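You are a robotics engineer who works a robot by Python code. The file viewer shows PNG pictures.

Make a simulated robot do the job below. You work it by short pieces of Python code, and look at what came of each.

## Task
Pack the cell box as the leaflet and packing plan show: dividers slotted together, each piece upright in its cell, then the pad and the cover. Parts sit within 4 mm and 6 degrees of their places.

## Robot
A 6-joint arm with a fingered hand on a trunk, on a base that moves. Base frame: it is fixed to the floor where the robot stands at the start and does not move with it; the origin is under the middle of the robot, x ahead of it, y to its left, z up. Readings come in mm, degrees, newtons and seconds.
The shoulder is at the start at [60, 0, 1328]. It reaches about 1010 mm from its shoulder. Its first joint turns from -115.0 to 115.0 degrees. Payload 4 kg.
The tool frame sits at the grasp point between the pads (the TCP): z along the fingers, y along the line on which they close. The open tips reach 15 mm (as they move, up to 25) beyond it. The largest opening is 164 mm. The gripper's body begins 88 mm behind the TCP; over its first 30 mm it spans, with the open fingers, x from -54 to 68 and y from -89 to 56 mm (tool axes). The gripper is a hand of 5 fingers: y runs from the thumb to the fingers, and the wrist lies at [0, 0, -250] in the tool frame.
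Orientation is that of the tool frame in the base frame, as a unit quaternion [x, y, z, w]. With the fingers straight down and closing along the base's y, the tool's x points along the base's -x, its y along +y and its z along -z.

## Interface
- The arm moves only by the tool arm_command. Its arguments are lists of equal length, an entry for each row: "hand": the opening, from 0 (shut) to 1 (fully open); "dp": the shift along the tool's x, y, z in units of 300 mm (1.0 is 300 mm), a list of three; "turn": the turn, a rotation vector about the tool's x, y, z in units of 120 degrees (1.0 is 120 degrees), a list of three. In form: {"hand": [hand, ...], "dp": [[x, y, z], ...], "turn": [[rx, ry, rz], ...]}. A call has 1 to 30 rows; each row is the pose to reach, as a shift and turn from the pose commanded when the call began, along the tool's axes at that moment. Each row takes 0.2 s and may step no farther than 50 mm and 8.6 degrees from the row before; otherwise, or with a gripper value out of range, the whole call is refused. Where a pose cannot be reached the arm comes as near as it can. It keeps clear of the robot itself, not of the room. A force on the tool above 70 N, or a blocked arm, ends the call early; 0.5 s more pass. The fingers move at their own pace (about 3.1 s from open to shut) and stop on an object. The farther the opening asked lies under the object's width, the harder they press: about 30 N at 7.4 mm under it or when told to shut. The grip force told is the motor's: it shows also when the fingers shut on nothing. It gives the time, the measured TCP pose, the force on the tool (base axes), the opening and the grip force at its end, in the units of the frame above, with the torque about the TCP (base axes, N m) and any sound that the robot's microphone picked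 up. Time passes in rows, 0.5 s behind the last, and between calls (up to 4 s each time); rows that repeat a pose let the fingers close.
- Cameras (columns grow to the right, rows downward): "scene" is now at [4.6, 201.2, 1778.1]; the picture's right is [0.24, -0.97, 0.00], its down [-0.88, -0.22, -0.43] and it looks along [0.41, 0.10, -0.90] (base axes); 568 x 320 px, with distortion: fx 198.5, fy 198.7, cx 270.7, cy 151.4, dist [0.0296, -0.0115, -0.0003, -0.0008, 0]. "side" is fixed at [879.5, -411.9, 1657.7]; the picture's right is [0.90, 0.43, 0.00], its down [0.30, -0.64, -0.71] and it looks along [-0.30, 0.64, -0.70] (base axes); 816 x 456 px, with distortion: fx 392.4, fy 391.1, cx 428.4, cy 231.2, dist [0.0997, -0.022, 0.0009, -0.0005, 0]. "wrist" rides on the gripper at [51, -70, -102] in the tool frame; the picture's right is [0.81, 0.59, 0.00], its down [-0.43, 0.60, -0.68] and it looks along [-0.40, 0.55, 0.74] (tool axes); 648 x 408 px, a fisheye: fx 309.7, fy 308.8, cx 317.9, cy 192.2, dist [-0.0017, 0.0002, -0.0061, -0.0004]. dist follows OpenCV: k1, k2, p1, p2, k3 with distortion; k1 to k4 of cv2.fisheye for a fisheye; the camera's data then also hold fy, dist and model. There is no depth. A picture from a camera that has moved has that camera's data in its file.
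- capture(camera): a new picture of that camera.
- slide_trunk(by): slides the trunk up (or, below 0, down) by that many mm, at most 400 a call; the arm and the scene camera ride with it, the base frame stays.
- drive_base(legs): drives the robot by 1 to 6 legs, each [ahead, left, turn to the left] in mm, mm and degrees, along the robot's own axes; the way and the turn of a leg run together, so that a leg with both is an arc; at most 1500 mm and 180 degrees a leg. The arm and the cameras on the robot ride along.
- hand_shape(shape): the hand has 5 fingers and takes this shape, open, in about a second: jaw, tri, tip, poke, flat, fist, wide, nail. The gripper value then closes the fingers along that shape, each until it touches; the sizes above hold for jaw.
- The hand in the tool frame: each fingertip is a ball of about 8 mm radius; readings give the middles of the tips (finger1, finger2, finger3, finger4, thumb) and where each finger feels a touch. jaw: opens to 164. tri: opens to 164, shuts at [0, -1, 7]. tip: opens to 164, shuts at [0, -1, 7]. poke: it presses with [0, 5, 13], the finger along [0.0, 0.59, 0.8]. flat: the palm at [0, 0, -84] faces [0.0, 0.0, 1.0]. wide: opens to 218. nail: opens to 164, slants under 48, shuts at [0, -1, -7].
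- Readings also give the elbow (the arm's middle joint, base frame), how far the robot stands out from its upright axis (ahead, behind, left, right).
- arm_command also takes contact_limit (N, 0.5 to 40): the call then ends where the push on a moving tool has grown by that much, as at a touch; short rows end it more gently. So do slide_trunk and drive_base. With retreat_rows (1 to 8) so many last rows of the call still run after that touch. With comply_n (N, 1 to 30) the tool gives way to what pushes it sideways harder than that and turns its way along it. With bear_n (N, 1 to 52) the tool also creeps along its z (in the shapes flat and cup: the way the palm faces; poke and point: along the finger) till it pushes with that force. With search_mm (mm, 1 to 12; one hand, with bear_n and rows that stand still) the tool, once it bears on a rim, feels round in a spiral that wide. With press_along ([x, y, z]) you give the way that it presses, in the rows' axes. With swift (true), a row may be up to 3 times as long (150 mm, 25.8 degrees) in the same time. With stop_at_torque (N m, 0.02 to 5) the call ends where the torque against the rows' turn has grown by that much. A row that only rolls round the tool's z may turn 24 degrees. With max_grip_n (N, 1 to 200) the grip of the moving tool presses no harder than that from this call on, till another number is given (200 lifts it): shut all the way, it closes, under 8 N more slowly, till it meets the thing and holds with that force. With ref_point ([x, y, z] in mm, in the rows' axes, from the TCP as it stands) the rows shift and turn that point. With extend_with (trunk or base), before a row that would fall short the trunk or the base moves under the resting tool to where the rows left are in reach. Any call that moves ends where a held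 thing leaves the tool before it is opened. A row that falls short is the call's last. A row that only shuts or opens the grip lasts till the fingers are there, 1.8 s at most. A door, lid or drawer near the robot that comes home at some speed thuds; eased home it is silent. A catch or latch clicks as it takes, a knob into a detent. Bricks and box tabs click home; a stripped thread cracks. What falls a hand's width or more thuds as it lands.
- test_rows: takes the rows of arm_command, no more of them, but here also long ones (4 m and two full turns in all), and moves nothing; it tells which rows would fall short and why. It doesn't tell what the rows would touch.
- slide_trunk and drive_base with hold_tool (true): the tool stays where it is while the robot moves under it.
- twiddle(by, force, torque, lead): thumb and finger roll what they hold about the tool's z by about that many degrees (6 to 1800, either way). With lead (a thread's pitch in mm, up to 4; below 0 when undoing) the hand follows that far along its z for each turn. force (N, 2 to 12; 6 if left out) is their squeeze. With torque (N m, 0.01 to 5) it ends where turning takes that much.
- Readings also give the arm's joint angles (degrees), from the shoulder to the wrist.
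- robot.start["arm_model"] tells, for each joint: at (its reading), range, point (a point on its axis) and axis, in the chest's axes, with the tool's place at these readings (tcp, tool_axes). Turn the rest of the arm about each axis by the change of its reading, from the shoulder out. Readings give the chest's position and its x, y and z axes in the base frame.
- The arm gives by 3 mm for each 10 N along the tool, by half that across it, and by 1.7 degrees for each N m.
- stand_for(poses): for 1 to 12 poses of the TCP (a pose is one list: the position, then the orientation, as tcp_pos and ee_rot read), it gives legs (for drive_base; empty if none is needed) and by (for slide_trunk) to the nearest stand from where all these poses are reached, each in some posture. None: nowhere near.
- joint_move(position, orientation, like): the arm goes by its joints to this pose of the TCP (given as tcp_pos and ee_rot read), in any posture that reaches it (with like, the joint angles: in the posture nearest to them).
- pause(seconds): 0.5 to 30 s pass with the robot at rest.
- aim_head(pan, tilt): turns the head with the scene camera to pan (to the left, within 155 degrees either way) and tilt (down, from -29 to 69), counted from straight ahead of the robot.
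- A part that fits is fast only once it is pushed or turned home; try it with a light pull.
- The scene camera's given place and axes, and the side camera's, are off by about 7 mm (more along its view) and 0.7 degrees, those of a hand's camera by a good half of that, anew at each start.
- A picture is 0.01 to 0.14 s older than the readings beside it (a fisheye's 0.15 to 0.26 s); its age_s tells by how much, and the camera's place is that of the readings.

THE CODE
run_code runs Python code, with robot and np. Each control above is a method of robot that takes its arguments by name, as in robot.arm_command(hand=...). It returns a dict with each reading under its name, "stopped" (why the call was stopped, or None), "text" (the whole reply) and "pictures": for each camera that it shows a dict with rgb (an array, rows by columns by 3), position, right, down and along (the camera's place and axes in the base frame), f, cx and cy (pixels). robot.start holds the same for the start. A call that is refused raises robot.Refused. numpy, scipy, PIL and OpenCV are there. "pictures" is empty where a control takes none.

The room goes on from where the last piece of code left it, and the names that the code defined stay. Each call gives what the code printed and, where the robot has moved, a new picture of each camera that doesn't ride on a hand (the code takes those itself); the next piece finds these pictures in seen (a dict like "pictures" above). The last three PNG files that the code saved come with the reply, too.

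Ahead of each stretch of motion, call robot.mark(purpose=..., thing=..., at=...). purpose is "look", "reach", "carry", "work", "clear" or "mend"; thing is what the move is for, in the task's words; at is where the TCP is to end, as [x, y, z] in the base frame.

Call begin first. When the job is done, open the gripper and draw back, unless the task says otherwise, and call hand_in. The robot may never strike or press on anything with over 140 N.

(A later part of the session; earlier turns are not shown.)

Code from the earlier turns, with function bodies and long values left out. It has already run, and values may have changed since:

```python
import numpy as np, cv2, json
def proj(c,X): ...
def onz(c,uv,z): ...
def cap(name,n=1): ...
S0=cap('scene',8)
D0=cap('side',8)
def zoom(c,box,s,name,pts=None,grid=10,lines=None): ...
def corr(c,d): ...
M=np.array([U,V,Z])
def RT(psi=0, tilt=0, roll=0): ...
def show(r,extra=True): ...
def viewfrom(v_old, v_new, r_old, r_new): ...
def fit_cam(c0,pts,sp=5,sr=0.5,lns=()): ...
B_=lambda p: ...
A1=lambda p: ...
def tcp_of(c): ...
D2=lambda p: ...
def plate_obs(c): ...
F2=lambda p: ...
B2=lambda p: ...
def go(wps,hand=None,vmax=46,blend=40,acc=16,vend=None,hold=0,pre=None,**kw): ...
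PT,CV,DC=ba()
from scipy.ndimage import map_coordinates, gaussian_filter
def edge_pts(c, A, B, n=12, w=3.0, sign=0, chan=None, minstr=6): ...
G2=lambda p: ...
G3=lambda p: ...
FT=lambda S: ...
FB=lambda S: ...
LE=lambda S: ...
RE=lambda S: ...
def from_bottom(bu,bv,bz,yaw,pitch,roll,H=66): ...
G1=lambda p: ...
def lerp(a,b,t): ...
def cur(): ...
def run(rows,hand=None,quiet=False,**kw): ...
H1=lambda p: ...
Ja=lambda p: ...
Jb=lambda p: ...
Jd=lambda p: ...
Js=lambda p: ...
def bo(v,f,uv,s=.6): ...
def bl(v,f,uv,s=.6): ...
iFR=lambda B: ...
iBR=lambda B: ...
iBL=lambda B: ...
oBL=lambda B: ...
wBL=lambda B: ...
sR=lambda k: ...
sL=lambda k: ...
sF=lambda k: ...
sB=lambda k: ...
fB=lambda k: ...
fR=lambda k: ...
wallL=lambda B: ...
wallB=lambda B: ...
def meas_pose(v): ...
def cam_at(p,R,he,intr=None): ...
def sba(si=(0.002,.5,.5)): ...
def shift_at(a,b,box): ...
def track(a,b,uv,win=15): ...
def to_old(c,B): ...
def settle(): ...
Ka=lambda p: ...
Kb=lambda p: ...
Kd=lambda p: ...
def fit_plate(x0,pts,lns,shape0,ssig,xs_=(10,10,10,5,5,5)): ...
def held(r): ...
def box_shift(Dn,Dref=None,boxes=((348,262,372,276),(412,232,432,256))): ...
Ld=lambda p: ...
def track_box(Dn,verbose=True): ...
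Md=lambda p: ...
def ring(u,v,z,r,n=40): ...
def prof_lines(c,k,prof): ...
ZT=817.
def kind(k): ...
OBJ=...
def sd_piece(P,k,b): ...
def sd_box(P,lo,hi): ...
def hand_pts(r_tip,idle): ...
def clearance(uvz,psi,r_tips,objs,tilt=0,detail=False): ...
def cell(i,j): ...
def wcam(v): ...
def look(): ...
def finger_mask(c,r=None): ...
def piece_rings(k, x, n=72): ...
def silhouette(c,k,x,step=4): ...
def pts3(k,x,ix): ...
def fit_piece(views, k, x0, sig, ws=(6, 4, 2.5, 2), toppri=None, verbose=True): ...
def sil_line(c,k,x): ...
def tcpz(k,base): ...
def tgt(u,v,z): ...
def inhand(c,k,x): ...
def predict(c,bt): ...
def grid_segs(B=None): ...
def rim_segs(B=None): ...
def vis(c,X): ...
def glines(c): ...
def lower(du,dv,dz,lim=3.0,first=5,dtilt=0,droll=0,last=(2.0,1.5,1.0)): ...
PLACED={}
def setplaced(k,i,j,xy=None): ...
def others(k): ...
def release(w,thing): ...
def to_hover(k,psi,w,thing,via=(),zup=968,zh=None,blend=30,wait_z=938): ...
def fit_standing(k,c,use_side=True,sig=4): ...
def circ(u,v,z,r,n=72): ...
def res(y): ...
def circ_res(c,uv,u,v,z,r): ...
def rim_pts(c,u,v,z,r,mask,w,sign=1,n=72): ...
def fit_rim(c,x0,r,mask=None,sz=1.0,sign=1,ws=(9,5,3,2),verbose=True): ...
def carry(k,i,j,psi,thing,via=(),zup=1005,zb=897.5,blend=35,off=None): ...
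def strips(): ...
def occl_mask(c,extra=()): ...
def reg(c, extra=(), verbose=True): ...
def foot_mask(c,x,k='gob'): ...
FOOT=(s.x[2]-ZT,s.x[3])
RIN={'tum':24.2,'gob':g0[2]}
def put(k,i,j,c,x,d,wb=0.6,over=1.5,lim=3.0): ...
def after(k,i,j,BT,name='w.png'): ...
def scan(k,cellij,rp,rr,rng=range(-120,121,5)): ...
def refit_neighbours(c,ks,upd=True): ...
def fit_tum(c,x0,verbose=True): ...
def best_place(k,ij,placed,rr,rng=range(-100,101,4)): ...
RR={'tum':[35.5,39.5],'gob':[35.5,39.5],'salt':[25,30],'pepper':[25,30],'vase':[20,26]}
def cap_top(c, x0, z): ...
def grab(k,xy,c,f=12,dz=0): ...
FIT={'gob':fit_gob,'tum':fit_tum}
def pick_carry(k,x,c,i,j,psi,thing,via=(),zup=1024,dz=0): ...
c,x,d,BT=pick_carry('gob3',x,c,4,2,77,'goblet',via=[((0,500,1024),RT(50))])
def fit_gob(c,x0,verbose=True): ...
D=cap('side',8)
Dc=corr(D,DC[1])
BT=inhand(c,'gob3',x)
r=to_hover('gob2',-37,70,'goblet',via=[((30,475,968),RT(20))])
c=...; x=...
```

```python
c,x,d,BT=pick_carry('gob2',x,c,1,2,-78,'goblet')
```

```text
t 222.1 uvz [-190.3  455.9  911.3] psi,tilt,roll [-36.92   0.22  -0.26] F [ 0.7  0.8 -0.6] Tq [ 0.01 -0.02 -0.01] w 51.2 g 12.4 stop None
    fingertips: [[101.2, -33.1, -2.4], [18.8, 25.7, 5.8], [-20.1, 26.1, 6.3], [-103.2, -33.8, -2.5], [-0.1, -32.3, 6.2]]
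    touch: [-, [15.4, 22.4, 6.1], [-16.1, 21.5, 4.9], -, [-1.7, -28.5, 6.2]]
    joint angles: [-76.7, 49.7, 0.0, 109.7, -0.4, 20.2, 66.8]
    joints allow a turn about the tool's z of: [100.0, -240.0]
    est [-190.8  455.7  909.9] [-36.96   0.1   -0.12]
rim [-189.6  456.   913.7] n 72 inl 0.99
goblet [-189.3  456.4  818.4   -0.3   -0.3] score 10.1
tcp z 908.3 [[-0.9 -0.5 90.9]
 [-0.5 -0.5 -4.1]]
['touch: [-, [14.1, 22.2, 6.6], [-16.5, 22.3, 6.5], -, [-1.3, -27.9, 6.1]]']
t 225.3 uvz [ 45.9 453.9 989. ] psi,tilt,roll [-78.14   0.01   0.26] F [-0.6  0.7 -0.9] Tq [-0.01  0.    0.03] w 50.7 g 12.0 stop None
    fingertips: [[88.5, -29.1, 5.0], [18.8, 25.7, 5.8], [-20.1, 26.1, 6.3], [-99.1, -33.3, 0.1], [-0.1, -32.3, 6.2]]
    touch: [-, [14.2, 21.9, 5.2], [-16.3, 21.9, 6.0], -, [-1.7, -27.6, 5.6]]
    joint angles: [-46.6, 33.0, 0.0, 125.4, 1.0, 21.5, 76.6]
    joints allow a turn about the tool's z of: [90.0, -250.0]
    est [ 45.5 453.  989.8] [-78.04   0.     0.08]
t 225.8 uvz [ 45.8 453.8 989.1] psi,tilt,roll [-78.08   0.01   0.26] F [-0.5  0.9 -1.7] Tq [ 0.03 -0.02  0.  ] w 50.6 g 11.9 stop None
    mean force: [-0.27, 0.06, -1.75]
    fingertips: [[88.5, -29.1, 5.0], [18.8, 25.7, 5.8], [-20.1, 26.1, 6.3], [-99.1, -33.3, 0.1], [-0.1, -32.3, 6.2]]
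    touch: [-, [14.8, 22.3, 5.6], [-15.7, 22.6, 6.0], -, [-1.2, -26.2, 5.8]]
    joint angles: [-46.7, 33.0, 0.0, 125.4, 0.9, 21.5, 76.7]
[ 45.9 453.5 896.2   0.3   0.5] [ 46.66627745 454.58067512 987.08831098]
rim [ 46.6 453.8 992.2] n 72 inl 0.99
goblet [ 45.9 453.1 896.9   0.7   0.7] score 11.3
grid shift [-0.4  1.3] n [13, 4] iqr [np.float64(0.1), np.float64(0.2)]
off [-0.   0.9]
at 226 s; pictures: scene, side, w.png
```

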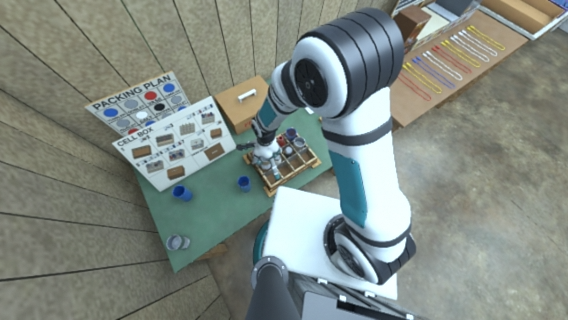

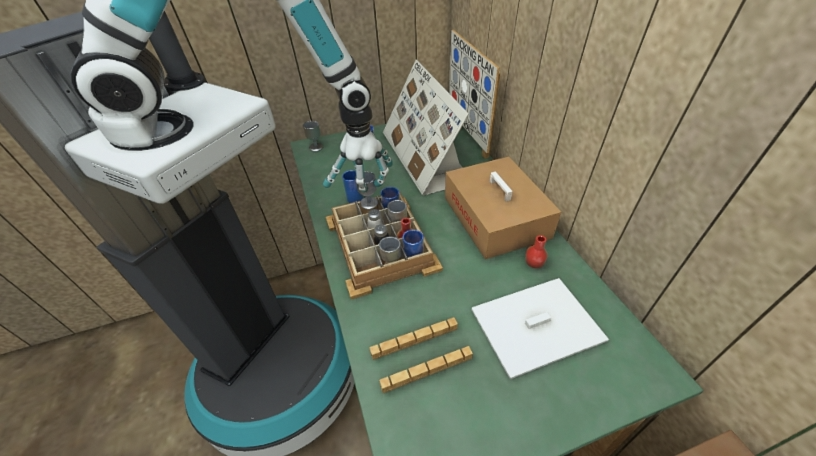

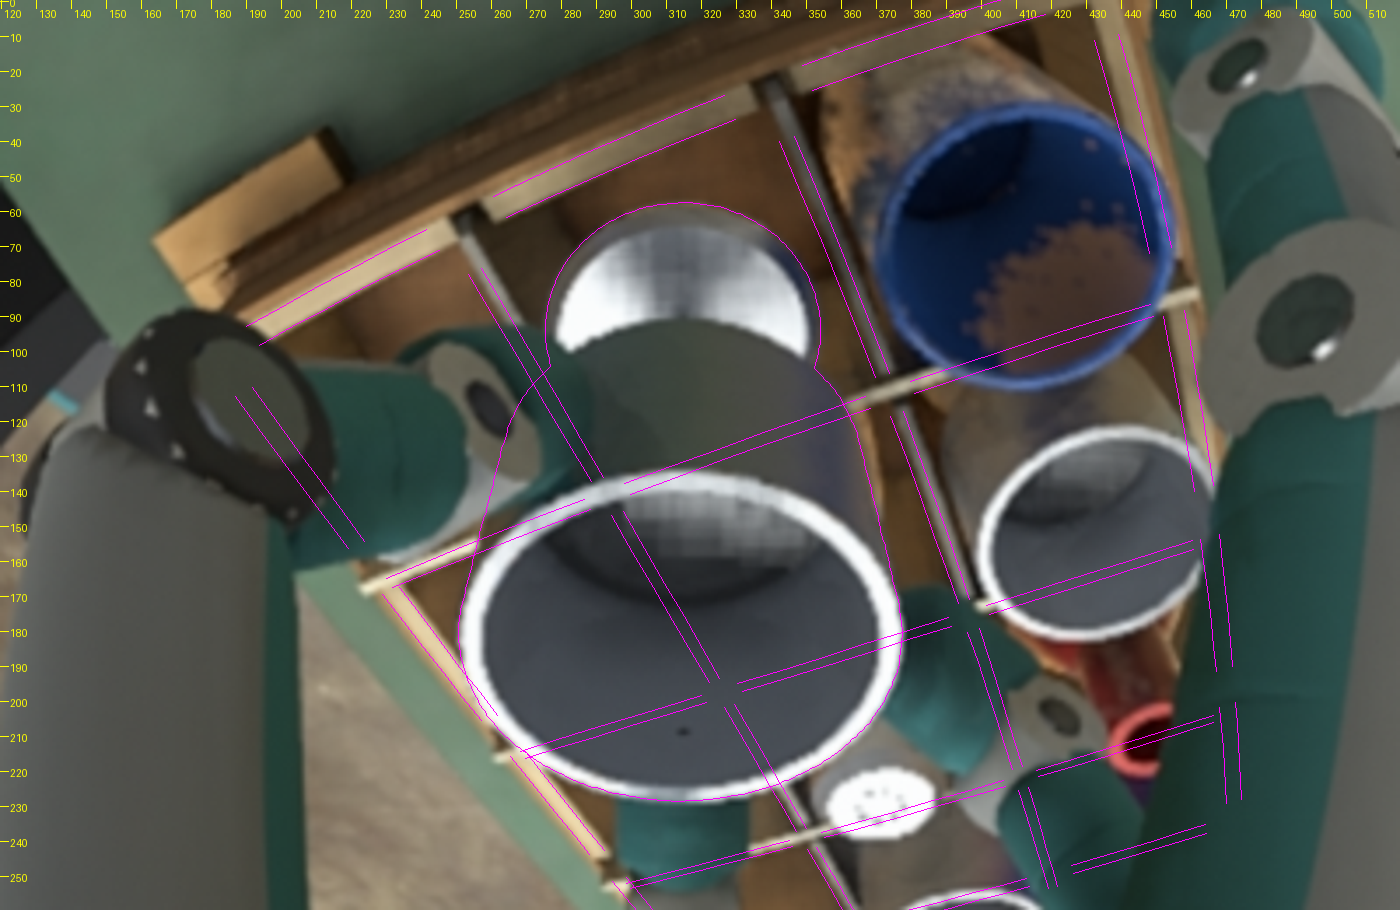

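```python
r=put('gob2',1,2,c,x,d,over=1.3)
c=after('gob2',1,2,BT)
setplaced('gob2',1,2)
tg={'tum2':(4,1),'gob1':(3,1),'tum1':(2,1),'vase2':(1,1)}
for order in (['tum2','gob1','tum1','vase2'],['gob1','tum2','tum1','vase2'],['tum1','gob1','tum2','vase2'],['gob1','tum1','tum2','vase2']):
    pl=dict(PLACED); print(order)
    for k in order: print('  ',k,best_place(k,tg[k],pl,RR[kind(k)],range(-100,101,3))); pl[k]=tg[k]
scan('tum2',(4,1),[35.5,42],[35.5,39.5],range(-100,101,5))
```

```text
shift [-0.3  0.6] [-0.4  1.1] -75.4
t 230.3 uvz [ 44.  453.  914.7] psi,tilt,roll [-78.08   0.01   0.26] F [-0.3 -0.7  0.3] Tq [ 0.02  0.02 -0.03] w 50.3 g 12.4 stop stopped in row 18: the force on the tool changed by as much as was asked; the commanded pose now lies on the row's line, as far along as the tool got
    fingertips: [[88.5, -29.1, 5.0], [19.3, 25.9, 7.3], [-19.7, 26.9, 7.3], [-99.1, -33.3, 0.1], [0.5, -32.3, 6.1]]
    touch: [-, [15.8, 22.9, 6.8], [-16.0, 23.1, 6.7], -, [-0.2, -26.8, 6.3]]
    joint angles: [-46.7, 44.9, 0.0, 121.5, 1.4, 13.5, 76.2]
    joints allow a turn about the tool's z of: [90.0, -250.0]
    stopped in row 18: the force on the tool changed by as much as was asked; the commanded pose now lies on the row's line, as far along as the tool got
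    est [ 44.8 453.8 914.7] [-78.05   0.01   0.13]
t 230.8 uvz [ 44.  453.  914.7] psi,tilt,roll [-78.08   0.01   0.26] F [-0.4 -0.9  0.6] Tq [-0.05 -0.01 -0.01] w 50.3 g 11.8 stop None
    mean force: [-0.71, 0.8, 0.54]
    fingertips: [[88.5, -29.1, 5.0], [19.3, 25.9, 7.3], [-19.7, 26.9, 7.3], [-99.1, -33.3, 0.1], [0.5, -32.3, 6.1]]
    touch: [-, [14.7, 21.9, 6.7], [-15.7, 23.1, 6.9], -, [-1.2, -27.4, 5.5]]
    joint angles: [-46.7, 44.9, 0.0, 121.5, 1.4, 13.5, 76.2]
grid shift [-1.7  0. ] n [7, 1] iqr [np.float64(1.0), np.float64(0.0)]
pred [ 44.7 451.9 822.3   0.7   0.7] bottom off [ 0.1 -0.9]
rim [ 46.  452.6 917.7] n 72 inl 1.0
top off centre [ 1.4 -0.1]
['tum2', 'gob1', 'tum1', 'vase2']
   tum2 [(-82, 3.0), (-1, 2.3), (77, 6.9)]
   gob1 [(-91, 1.6), (-13, 5.7)]
   tum1 [(-91, 1.6), (-13, 5.7)]
   vase2 [(-82, 2.8), (-10, 2.1)]
['gob1', 'tum2', 'tum1', 'vase2']
   gob1 [(-94, 4.8), (-10, 7.2), (-7, 7.2), (-4, 7.2), (-1, 7.2), (2, 7.2), (5, 7.2), (8, 7.2), (95, 3.8)]
   tum2 []
   tum1 [(-91, 1.6), (-13, 5.7)]
   vase2 [(-82, 2.8), (-10, 2.1)]
['tum1', 'gob1', 'tum2', 'vase2']
   tum1 [(-91, 1.6), (-10, 7.2), (-7, 7.2), (-4, 7.2), (-1, 7.2), (2, 7.2), (5, 7.2), (8, 7.2), (86, 7.2), (89, 7.2)]
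   gob1 [(11, 6.2), (92, 1.3)]
   tum2 []
   vase2 [(-82, 2.8), (-10, 2.1)]
['gob1', 'tum1', 'tum2', 'vase2']
   gob1 [(-94, 4.8), (-10, 7.2), (-7, 7.2), (-4, 7.2), (-1, 7.2), (2, 7.2), (5, 7.2), (8, 7.2), (95, 3.8)]
   tum1 [(-91, 1.6), (-13, 5.7)]
   tum2 []
   vase2 [(-82, 2.8), (-10, 2.1)]
pick  -100:43bx -95:45bx -90:47bx -85:45bx -80:43bx -75:42bx -70:41bx -65:40bx -60:39bx -55:39bx -50:39bx -45:36bx -40:29bx -35:22bx -30:17bx -25:12bx -20:9bx -15:8bx -10:5bx -5:3bx 0:3bx 5:2bx 10:1g2 45:4t3 55:2t3 60:6t3 65:13t3 70:21t3 75:28bx 80:35bx 85:39bx 90:39bx 95:39bx 100:35bx
place 0:2.8g3 70:1.6g3 75:5.4g3 80:4.7g3
at 231 s; pictures: scene, side, w.png
```

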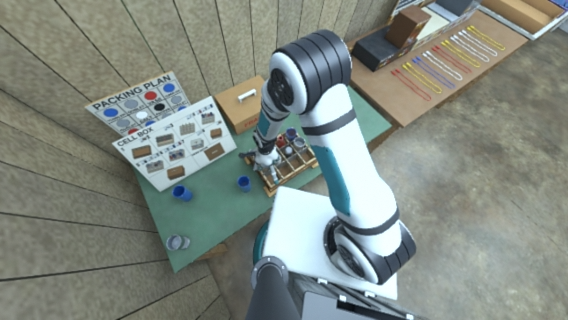

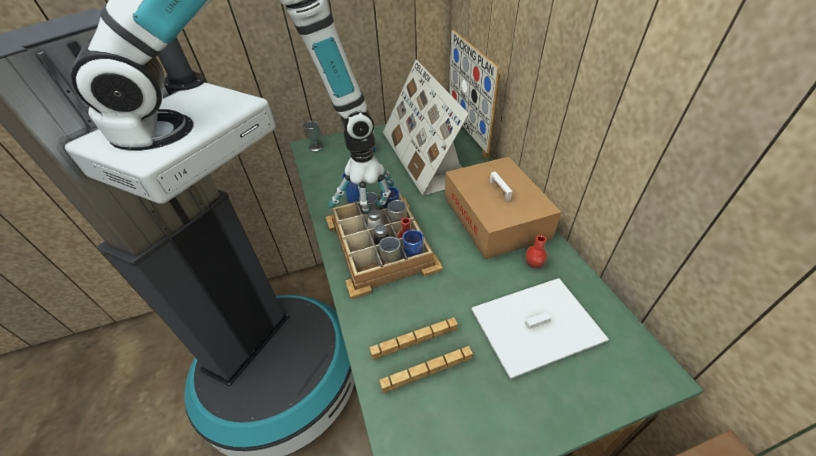

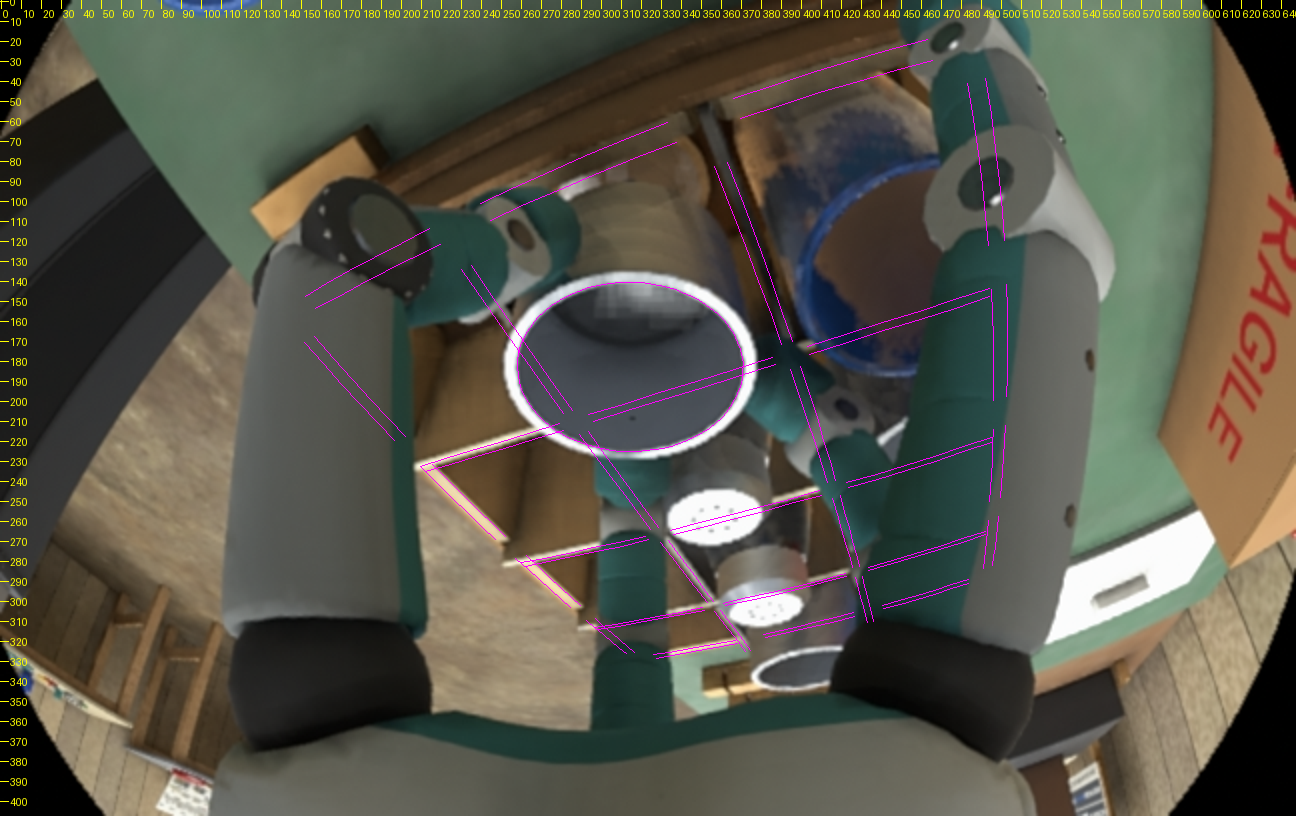

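```python
r=release(62,'goblet'); show(r)
r=to_hover('tum2',-36,70,'tumbler')
if r:
    c=look(); print(M@c['tcp'][0]); o=OBJ['tum2']; y=fit_rim(c,[o[0],o[1],912.3],RIN['tum'],sz=0.6); x=np.array([y[0],y[1],ZT,0,0])
    L=[sil_line(c,'tum2',x)]+refit_neighbours(c,['gob2','tum3'])
    zoom(c,(0,0,648,408),2,'w.png',lines=L)
```

```text
t 232.3 uvz [ 44.2 453.1 914.5] psi,tilt,roll [-78.08   0.01   0.26] F [0.6 0.3 0.3] Tq [ 0.05  0.03 -0.02] w 62.3 g 0.1 stop None
    mean force: [-0.11, 0.03, 0.41]
    fingertips: [[106.5, -35.3, -5.2], [22.6, 32.6, 7.2], [-22.8, 31.5, 7.3], [-106.4, -35.1, -6.3], [0.6, -38.9, 6.6]]
    joint angles: [-46.7, 44.9, 0.0, 121.5, 1.5, 13.5, 76.2]
    joints allow a turn about the tool's z of: [90.0, -250.0]
t 234.7 uvz [-87.5 432.1 932.2] psi,tilt,roll [-35.94  -0.18  -0.15] F [-0.4  1.  -0.6] Tq [-0.02 -0.03  0.02] w 69.6 g 0.0 stop None
    fingertips: [[111.9, -36.0, -11.1], [26.0, 34.9, 7.0], [-25.1, 34.1, 5.4], [-113.4, -37.0, -9.9], [-0.5, -42.1, 6.7]]
    joint angles: [-65.6, 42.0, 0.0, 122.6, -0.7, 15.4, 55.2]
    joints allow a turn about the tool's z of: [120.0, -230.0]
    est [-85.6 432.5 933.9] [-35.98  -0.05  -0.04]
[-85.88203484 433.09074304 931.21177168]
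rim [-85.7 432.8 912.4] n 72 inl 0.99
tum3 rim [ 43.2 516.6 918.4] moved [-3.3 -2.3]
at 235 s; pictures: scene, side, w.png
```

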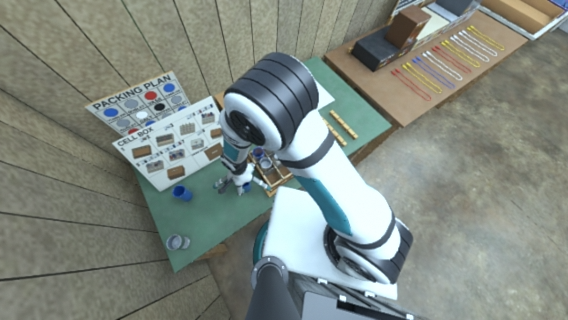

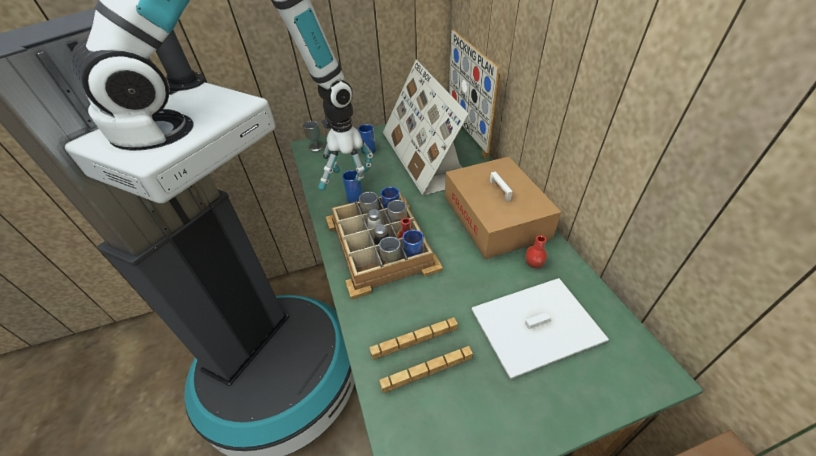

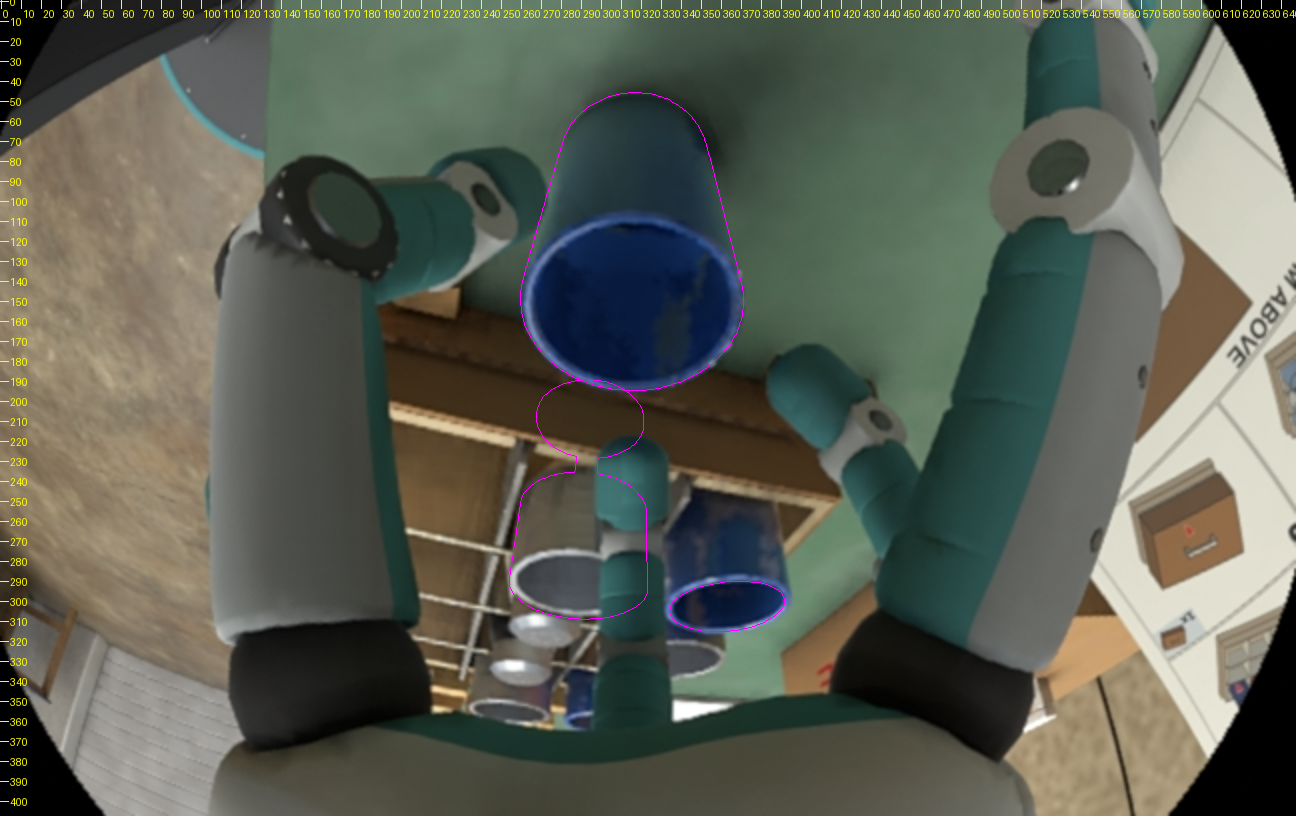

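```python
c,x,d,BT=pick_carry('tum2',x,c,4,1,77,'tumbler',via=[((70,435,1024),RT(15))])
```

```text
t 237.3 uvz [-86.7 433.5 909.8] psi,tilt,roll [-36.03  -0.18  -0.15] F [-0.4 -0.3 -0.3] Tq [-0.02  0.02 -0.03] w 50.1 g 12.1 stop None
    fingertips: [[110.4, -36.0, -8.0], [19.6, 26.1, 7.0], [-19.0, 26.3, 6.5], [-110.3, -35.6, -8.3], [-0.4, -33.0, 7.2]]
    touch: [-, [16.1, 21.1, 6.6], [-16.0, 20.6, 6.5], -, [-0.1, -26.8, 5.8]]
    joint angles: [-65.4, 45.8, 0.0, 121.0, -0.7, 13.2, 55.1]
    joints allow a turn about the tool's z of: [120.0, -230.0]
    est [-86. 433. 910.] [-36.    -0.09  -0.07]
rim [-85.6 432.7 914.2] n 72 inl 0.95
tum bottom [-83.4 433.2 818.9] top offset [-2.2 -0.6] n [43] inl 1.0 sd [0.1 0.1 0.1 0.1 0.1]
tcp z 908.3 [[-1.2 -0.2 90.7]
 [-0.1 -1.7 -4.3]]
['touch: [-, [15.6, 21.1, 5.9], [-16.1, 20.9, 5.4], -, [0.2, -27.2, 5.9]]']
t 242.3 uvz [241.9 382.7 989.3] psi,tilt,roll [76.76  0.11 -0.03] F [ 0.5 -0.2 -1. ] Tq [-0.01 -0.05  0.  ] w 49.6 g 12.3 stop None
    fingertips: [[88.6, -28.9, 4.8], [18.6, 26.1, 6.3], [-19.0, 26.3, 6.5], [-88.7, -29.2, 4.4], [-0.5, -32.2, 6.0]]
    touch: [-, [15.9, 20.6, 5.7], [-15.6, 21.7, 6.1], -, [-0.1, -26.9, 5.6]]
    joint angles: [-16.7, 31.8, 0.0, 128.2, 0.3, 20.2, -107.5]
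    joints allow a turn about the tool's z of: [280.0, -60.0]
    est [242.1 384.  989.9] [76.93  0.03 -0.01]
t 242.8 uvz [242.  382.8 989.4] psi,tilt,roll [76.76  0.11 -0.03] F [-0.2 -0.3 -1.4] Tq [ 0.02 -0.01  0.  ] w 49.6 g 12.2 stop None
    mean force: [-0.31, -0.28, -1.63]
    fingertips: [[88.6, -28.9, 4.8], [18.6, 26.1, 6.3], [-19.0, 26.3, 6.5], [-88.7, -29.2, 4.4], [-0.5, -32.2, 6.0]]
    touch: [-, [16.2, 20.9, 6.3], [-15.1, 21.2, 5.8], -, [0.5, -27.5, 6.3]]
    joint angles: [-16.7, 31.8, 0.0, 128.2, 0.3, 20.2, -107.4]
[244.  383.4 896.8   1.4  -1.1] [243.7014644  382.50362668 987.48350807]
rim [244.4 382.6 992.2] n 71 inl 1.0
tum bottom [243.7 383.4 896.9] top offset [ 0.7 -0.9] n [53] inl 0.98 sd [0.1 0.1 0.1 0.1 0.1]
grid shift [-0.3 -0.2] n [10, 11] iqr [np.float64(0.9), np.float64(0.3)]
off [0.3 2.4]
at 243 s; pictures: scene, side, w.png
```

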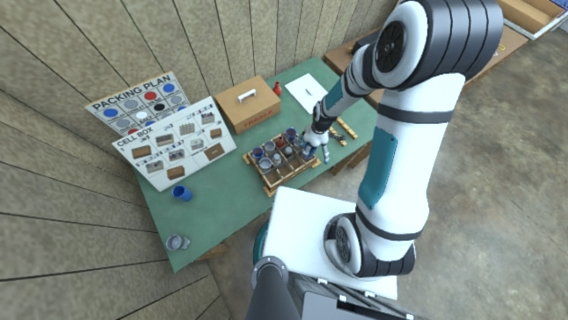

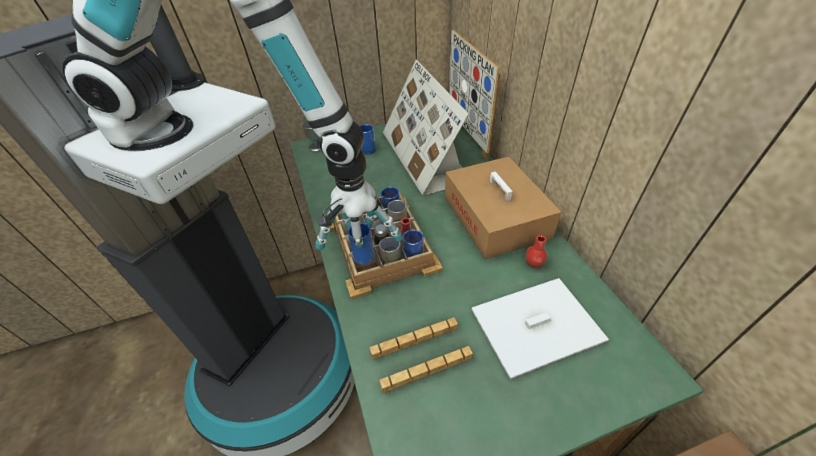

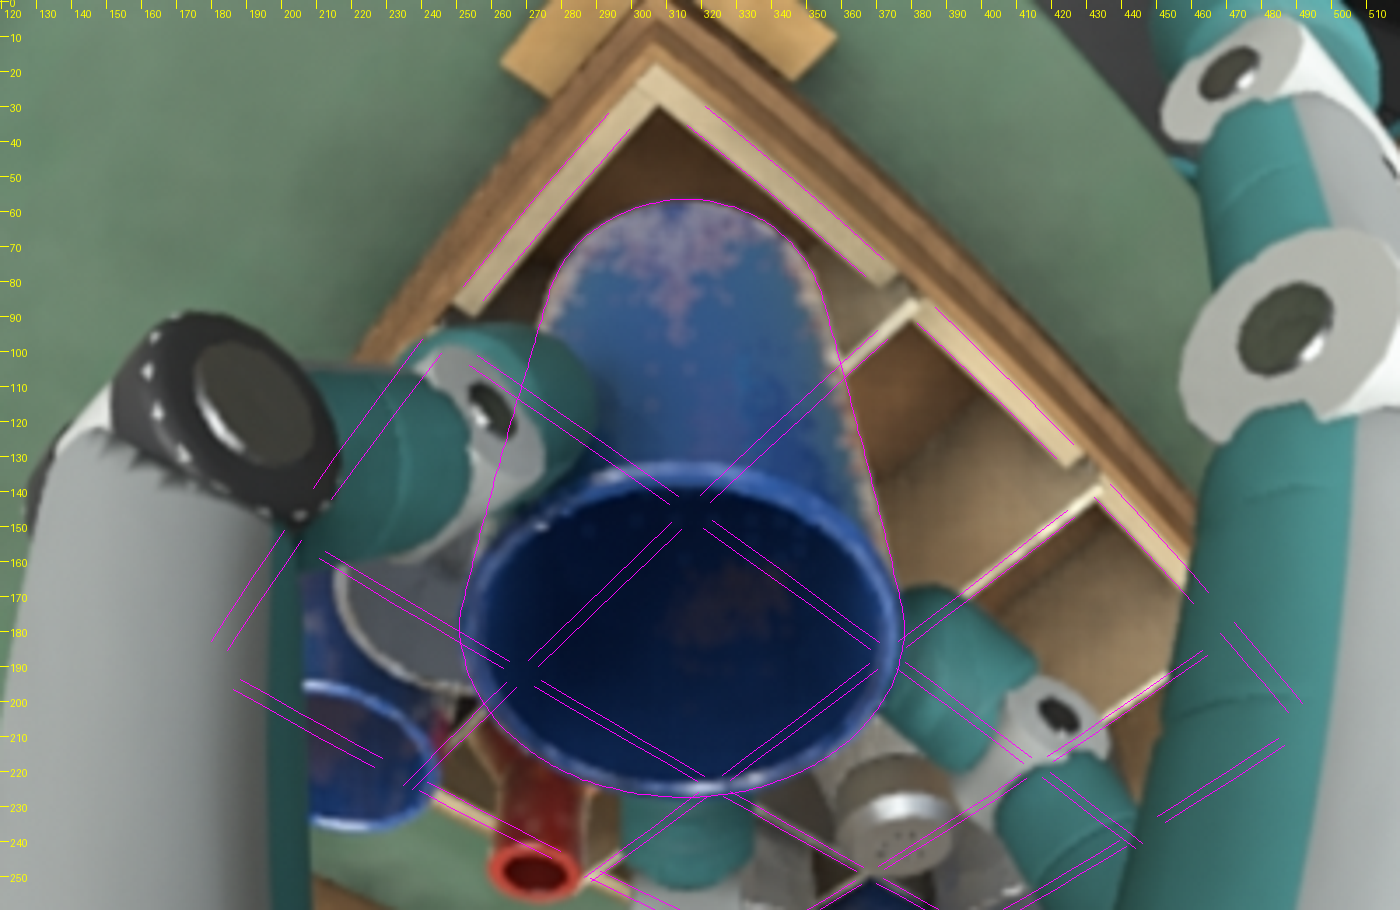

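```python
r=put('tum2',4,1,c,x,d,over=1.3)
c=after('tum2',4,1,BT)
setplaced('tum2',4,1)
scan('gob1',(3,1),[35.5,42],[35.5,39.5],range(-30,101,5))
```

```text
shift [0.  2.7] [0.3 1. ] -75.5
t 246.9 uvz [243.4 385.5 915.7] psi,tilt,roll [76.76  0.11 -0.03] F [ 0.6  0.2 -0.6] Tq [ 0.06 -0.   -0.01] w 48.3 g 11.9 stop None
    fingertips: [[88.6, -28.9, 4.8], [18.9, 25.9, 6.1], [-19.1, 26.5, 7.5], [-88.7, -29.2, 4.4], [-0.5, -32.2, 6.0]]
    touch: [-, [16.2, 20.4, 7.0], [-15.8, 20.8, 7.0], -, [-0.3, -27.0, 5.7]]
    joint angles: [-16.7, 44.3, 0.0, 123.6, 0.5, 12.3, -107.5]
    joints allow a turn about the tool's z of: [280.0, -60.0]
    est [242.7 385.2 914.8] [76.88  0.06 -0.02]
t 247.4 uvz [243.6 385.5 915.7] psi,tilt,roll [76.76  0.11 -0.03] F [ 0.  -0.9 -1.5] Tq [ 0.04 -0.01  0.01] w 48.3 g 11.7 stop None
    mean force: [-0.36, 0.26, -0.91]
    fingertips: [[88.6, -28.9, 4.8], [18.9, 25.9, 6.1], [-19.1, 26.5, 7.5], [-88.7, -29.2, 4.4], [-0.5, -32.2, 6.0]]
    touch: [-, [16.2, 20.9, 7.4], [-15.3, 21.6, 6.9], -, [0.4, -26.2, 6.0]]
    joint angles: [-16.7, 44.3, 0.0, 123.6, 0.5, 12.3, -107.5]
grid shift [ 0.3 -0.2] n [4, 6] iqr [np.float64(0.2), np.float64(0.3)]
pred [245.6 386.7 822.2   0.7  -0.9] bottom off [0.9 0.9]
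rim [246.4 385.6 917.3] n 70 inl 0.96
top off centre [ 1.8 -0.2]
Traceback (most recent call last):
  File "code135", line 4, in <module>
    scan('gob1',(3,1),[35.5,42],[35.5,39.5],range(-30,101,5))
    ~~~~^^^^^^^^^^^^^^^^^^^^^^^^^^^^^^^^^^^^^^^^^^^^^^^^^^^^^
  File "code110", line 6, in scan
    print('pick ',' '.join('%d:%.0f%s'%(p,v[0],v[1][:1]+v[1][-1]) for p,v in a if v[0]>1))
                  ~~~~~~~~^^^^^^^^^^^^^^^^^^^^^^^^^^^^^^^^^^^^^^^^^^^^^^^^^^^^^^^^^^^^^^^
  File "code110", line 6, in <genexpr>
    print('pick ',' '.join('%d:%.0f%s'%(p,v[0],v[1][:1]+v[1][-1]) for p,v in a if v[0]>1))
                                                        ~~~~^^^^
IndexError: string index out of range
at 247 s; pictures: scene, side, w.png
```

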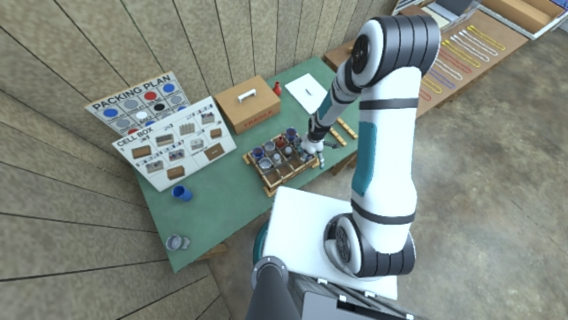

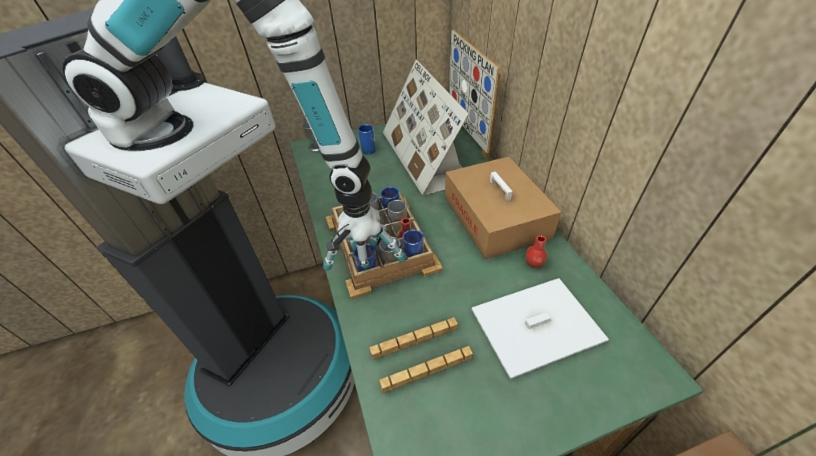

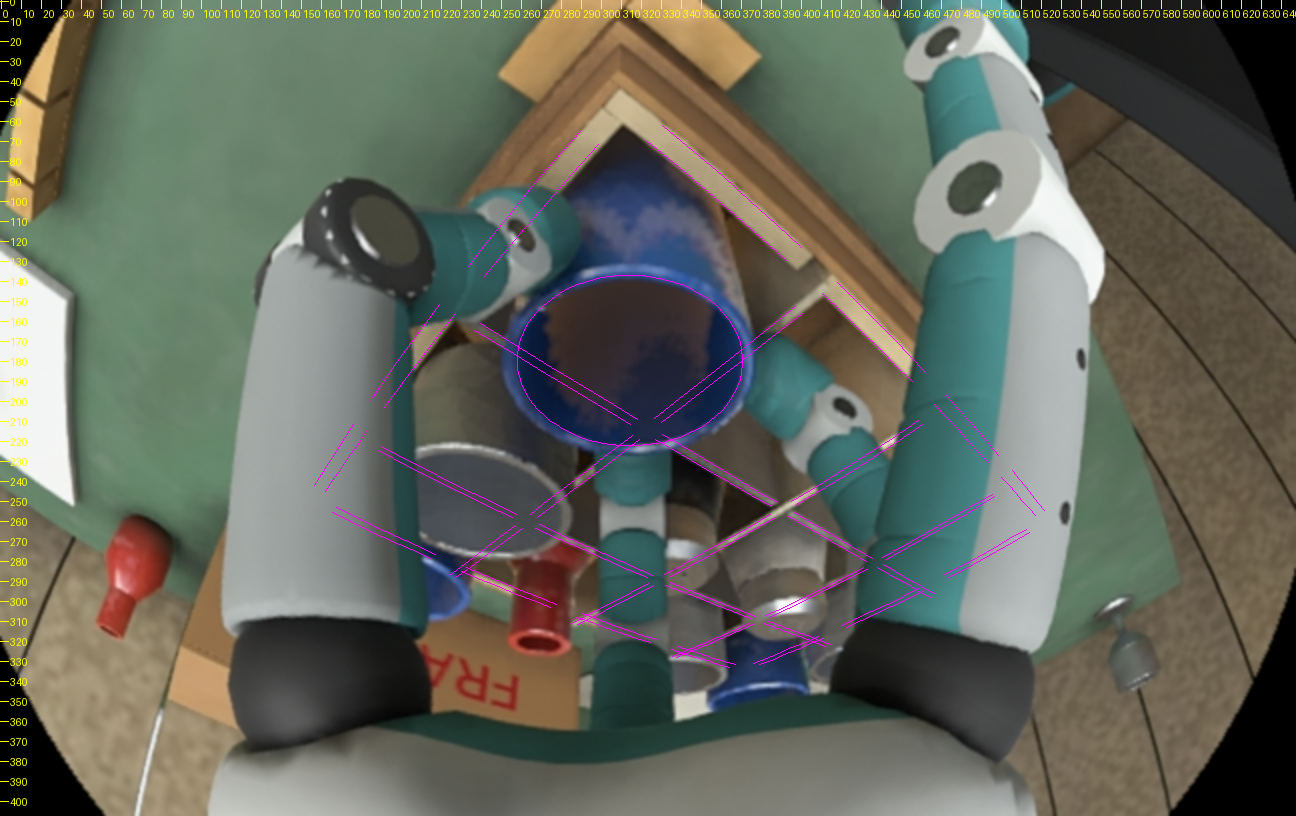

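```python
Sc=corr(S0,DC[0]); Dc=corr(D0,DC[1])
zoom(Sc,(100,150,300,320),6,'s.png')
for uv,z in [((175,272),817),((128,170),817),((205,319),0),((200,290),0)]: print(uv,(M@onz(Sc,np.array([uv],float),z)[0]).round())
for uv,z in [((292,141),817),((0,355),0),((60,341),0),((300,270),0)]: print(uv,(M@onz(Dc,np.array([uv],float),z)[0]).round())
```

```text
(175, 272) [-499.  287.  817.]
(128, 170) [-523.  832.  817.]
(205, 319) [-751.   19.    0.]
(200, 290) [-709.  192.    0.]
(292, 141) [-499.  298.  817.]
(0, 355) [ -599. -1077.    -0.]
(60, 341) [-580. -870.    0.]
(300, 270) [-586.  150.    0.]
at 247 s; pictures: s.png
```

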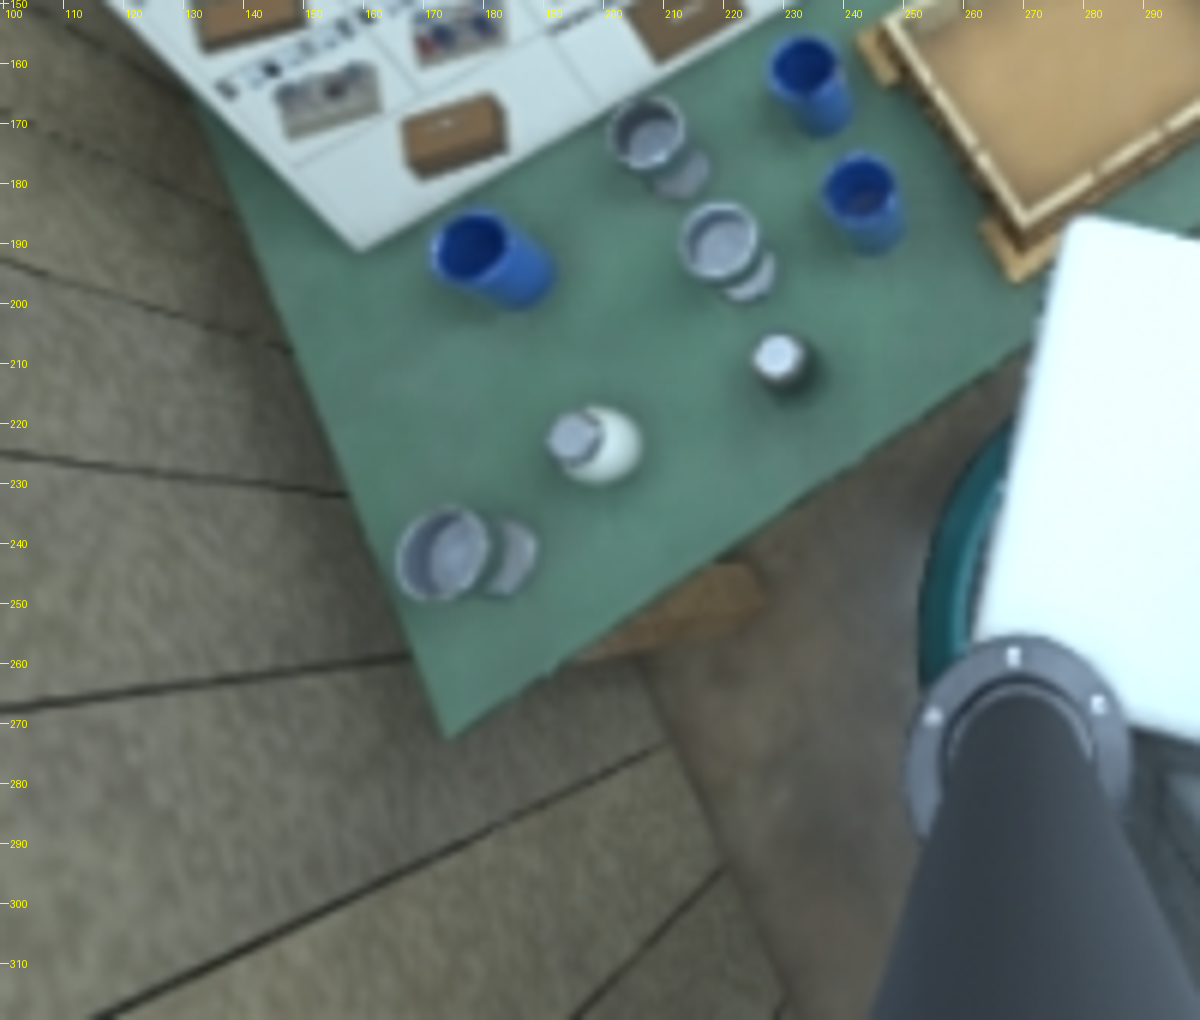

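```python
print([(M@onz(Sc,np.array([uv],float),0)[0]).round() for uv in [(206,260),(211,274),(221,294),(231,316)]])
r=release(62,'tumbler'); show(r)
r=to_hover('gob1',35,70,'goblet',via=[((40,440,968),RT(65)),((-130,440,968),RT(53))],blend=45)
if r:
    c=look(); print(M@c['tcp'][0]); o=OBJ['gob1']; x=fit_gob(c,[*o,0,0])
    L=[sil_line(c,'gob1',x)]+refit_neighbours(c,['tum1'])
    zoom(c,(0,0,648,408),2,'w.png',lines=L)
```

```text
[array([-590.,  342.,    0.]), array([-599.,  236.,    0.]), array([-594.,   84.,    0.]), array([-594.,  -68.,    0.])]
t 248.9 uvz [244.4 384.1 914.9] psi,tilt,roll [76.76  0.11 -0.03] F [ 0.   0.1 -0.3] Tq [-0.01 -0.01  0.  ] w 62.9 g 0.0 stop None
    mean force: [-0.31, 0.04, -0.28]
    fingertips: [[110.6, -36.1, -9.4], [23.5, 31.2, 6.3], [-23.7, 30.3, 7.4], [-109.6, -35.6, -8.9], [-0.3, -38.7, 6.0]]
    joint angles: [-16.7, 44.2, 0.0, 123.7, 0.4, 12.2, -107.5]
    joints allow a turn about the tool's z of: [280.0, -60.0]
t 253.8 uvz [-435.3  372.3  935.3] psi,tilt,roll [35.14 -0.11 -0.01] F [0.  0.  0.1] Tq [ 0.03  0.01 -0.02] w 70.3 g 0.0 stop None
    fingertips: [[112.6, -36.3, -11.2], [24.7, 34.7, 6.1], [-25.1, 33.9, 6.8], [-113.0, -35.7, -10.7], [-0.6, -42.7, 5.4]]
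    joint angles: [-102.5, 55.7, 0.0, 89.0, -0.1, 35.2, 20.3]
    joints allow a turn about the tool's z of: [150.0, -190.0]
    est [-434.5  373.   934.8] [35.04 -0.03 -0.  ]
[-434.56591977  372.43210833  933.36909724]
rim [-432.2  372.   912.2] n 72 inl 1.0
goblet [-431.8  372.   816.9   -0.3    0. ] score 8.6
at 254 s; pictures: scene, side, w.png
```

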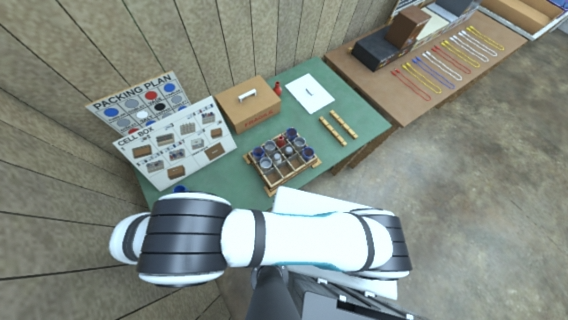

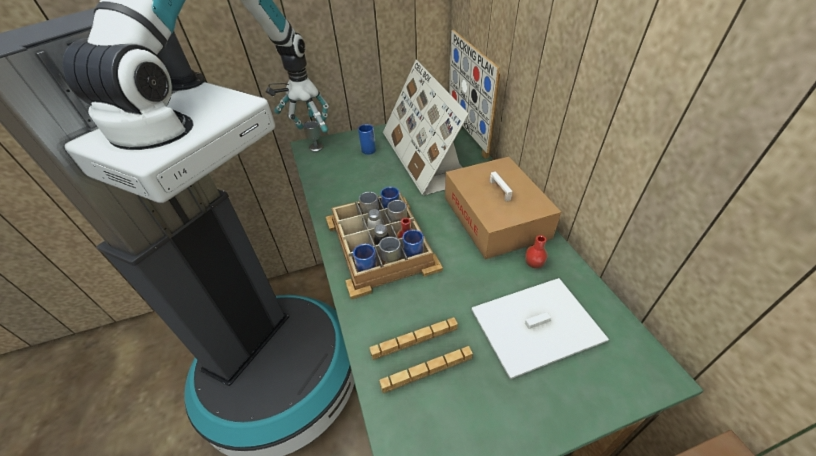

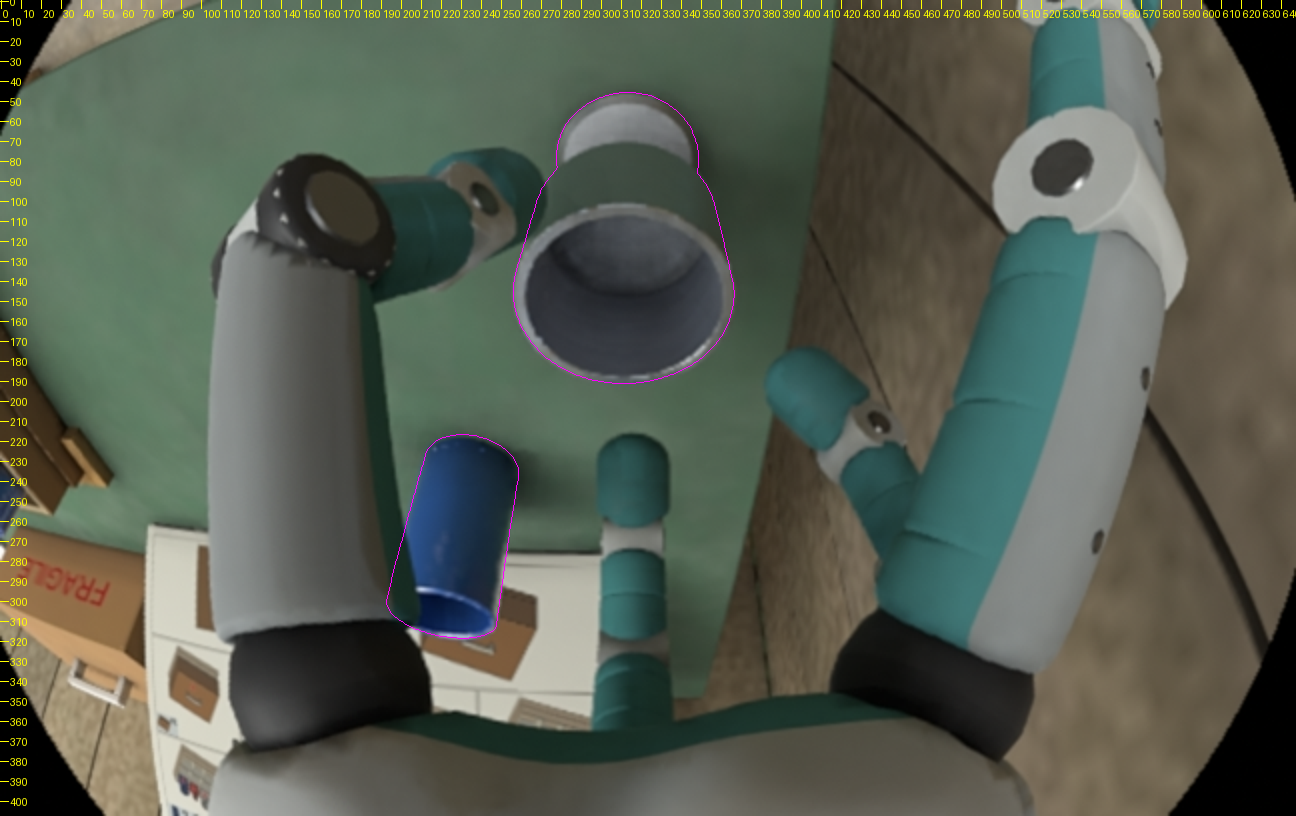

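```python
c,x,d,BT=pick_carry('gob1',x,c,3,1,-13,'goblet',via=[((-130,435,1024),RT(12)),((50,430,1024),RT(-4))])
```

```text
t 256.4 uvz [-433.1  370.6  908.4] psi,tilt,roll [35.26 -0.11 -0.01] F [1.3 0.9 0.2] Tq [ 0.01 -0.01  0.03] w 51.0 g 11.7 stop None
    fingertips: [[112.1, -35.8, -9.7], [19.9, 26.5, 6.7], [-19.5, 27.1, 5.7], [-112.5, -36.0, -10.5], [0.2, -34.0, 6.6]]
    touch: [-, [14.4, 20.6, 5.0], [-16.4, 21.3, 6.6], -, [0.6, -28.4, 6.7]]
    joint angles: [-102.4, 59.0, 0.0, 87.6, -0.1, 33.2, 20.2]
    joints allow a turn about the tool's z of: [150.0, -190.0]
    est [-433.2  371.9  909.2] [35.11 -0.06 -0.  ]
rim [-431.9  371.   912.4] n 71 inl 1.0
goblet [-431.6  371.   817.1   -0.3    0. ] score 8.3
tcp z 905.8 [[ 0.  -0.7 88.7]
 [ 0.1 -0.5 -6.3]]
['touch: [-, [14.7, 22.5, 6.6], [-16.0, 21.7, 5.2], -, [1.8, -26.9, 5.8]]']
t 261.7 uvz [177.5 387.8 988.6] psi,tilt,roll [-12.76  -0.15   0.05] F [-0.4 -0.2 -1.6] Tq [ 0.02 -0.05  0.01] w 50.5 g 11.8 stop None
    fingertips: [[89.4, -29.8, 5.7], [19.9, 26.5, 6.7], [-18.8, 26.5, 7.5], [-95.4, -30.3, 2.7], [0.2, -33.2, 5.5]]
    touch: [-, [15.0, 21.8, 6.4], [-16.0, 21.9, 7.5], -, [0.7, -26.9, 6.1]]
    joint angles: [-25.9, 30.2, 0.0, 132.4, -0.2, 17.5, -8.2]
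    joints allow a turn about the tool's z of: [180.0, -160.0]
    est [177.2 386.5 989.6] [-12.93  -0.05   0.01]
t 262.2 uvz [177.5 387.8 988.6] psi,tilt,roll [-12.76  -0.15   0.05] F [-0.3 -0.3 -1.6] Tq [ 0.01 -0.01  0.01] w 50.5 g 12.0 stop None
    mean force: [0.13, 0.18, -1.51]
    fingertips: [[89.4, -29.8, 5.7], [19.9, 26.5, 6.7], [-18.8, 26.5, 7.5], [-95.4, -30.3, 2.7], [0.2, -33.2, 5.5]]
    touch: [-, [15.9, 21.6, 6.3], [-16.5, 21.9, 6.5], -, [1.1, -27.0, 5.4]]
    joint angles: [-25.9, 30.2, 0.0, 132.4, -0.1, 17.5, -8.3]
[178.8 386.9 897.5  -0.    0.4] [178.91950899 387.78286684 986.22494569]
rim [178.9 387.5 992.8] n 69 inl 0.97
goblet [177.2 387.1 897.5   1.8   0.4] score 10.4
grid shift [-0.9 -0.1] n [10, 14] iqr [np.float64(0.2), np.float64(0.5)]
off [ 0.2 -1. ]
at 262 s; pictures: scene, side, w.png
```

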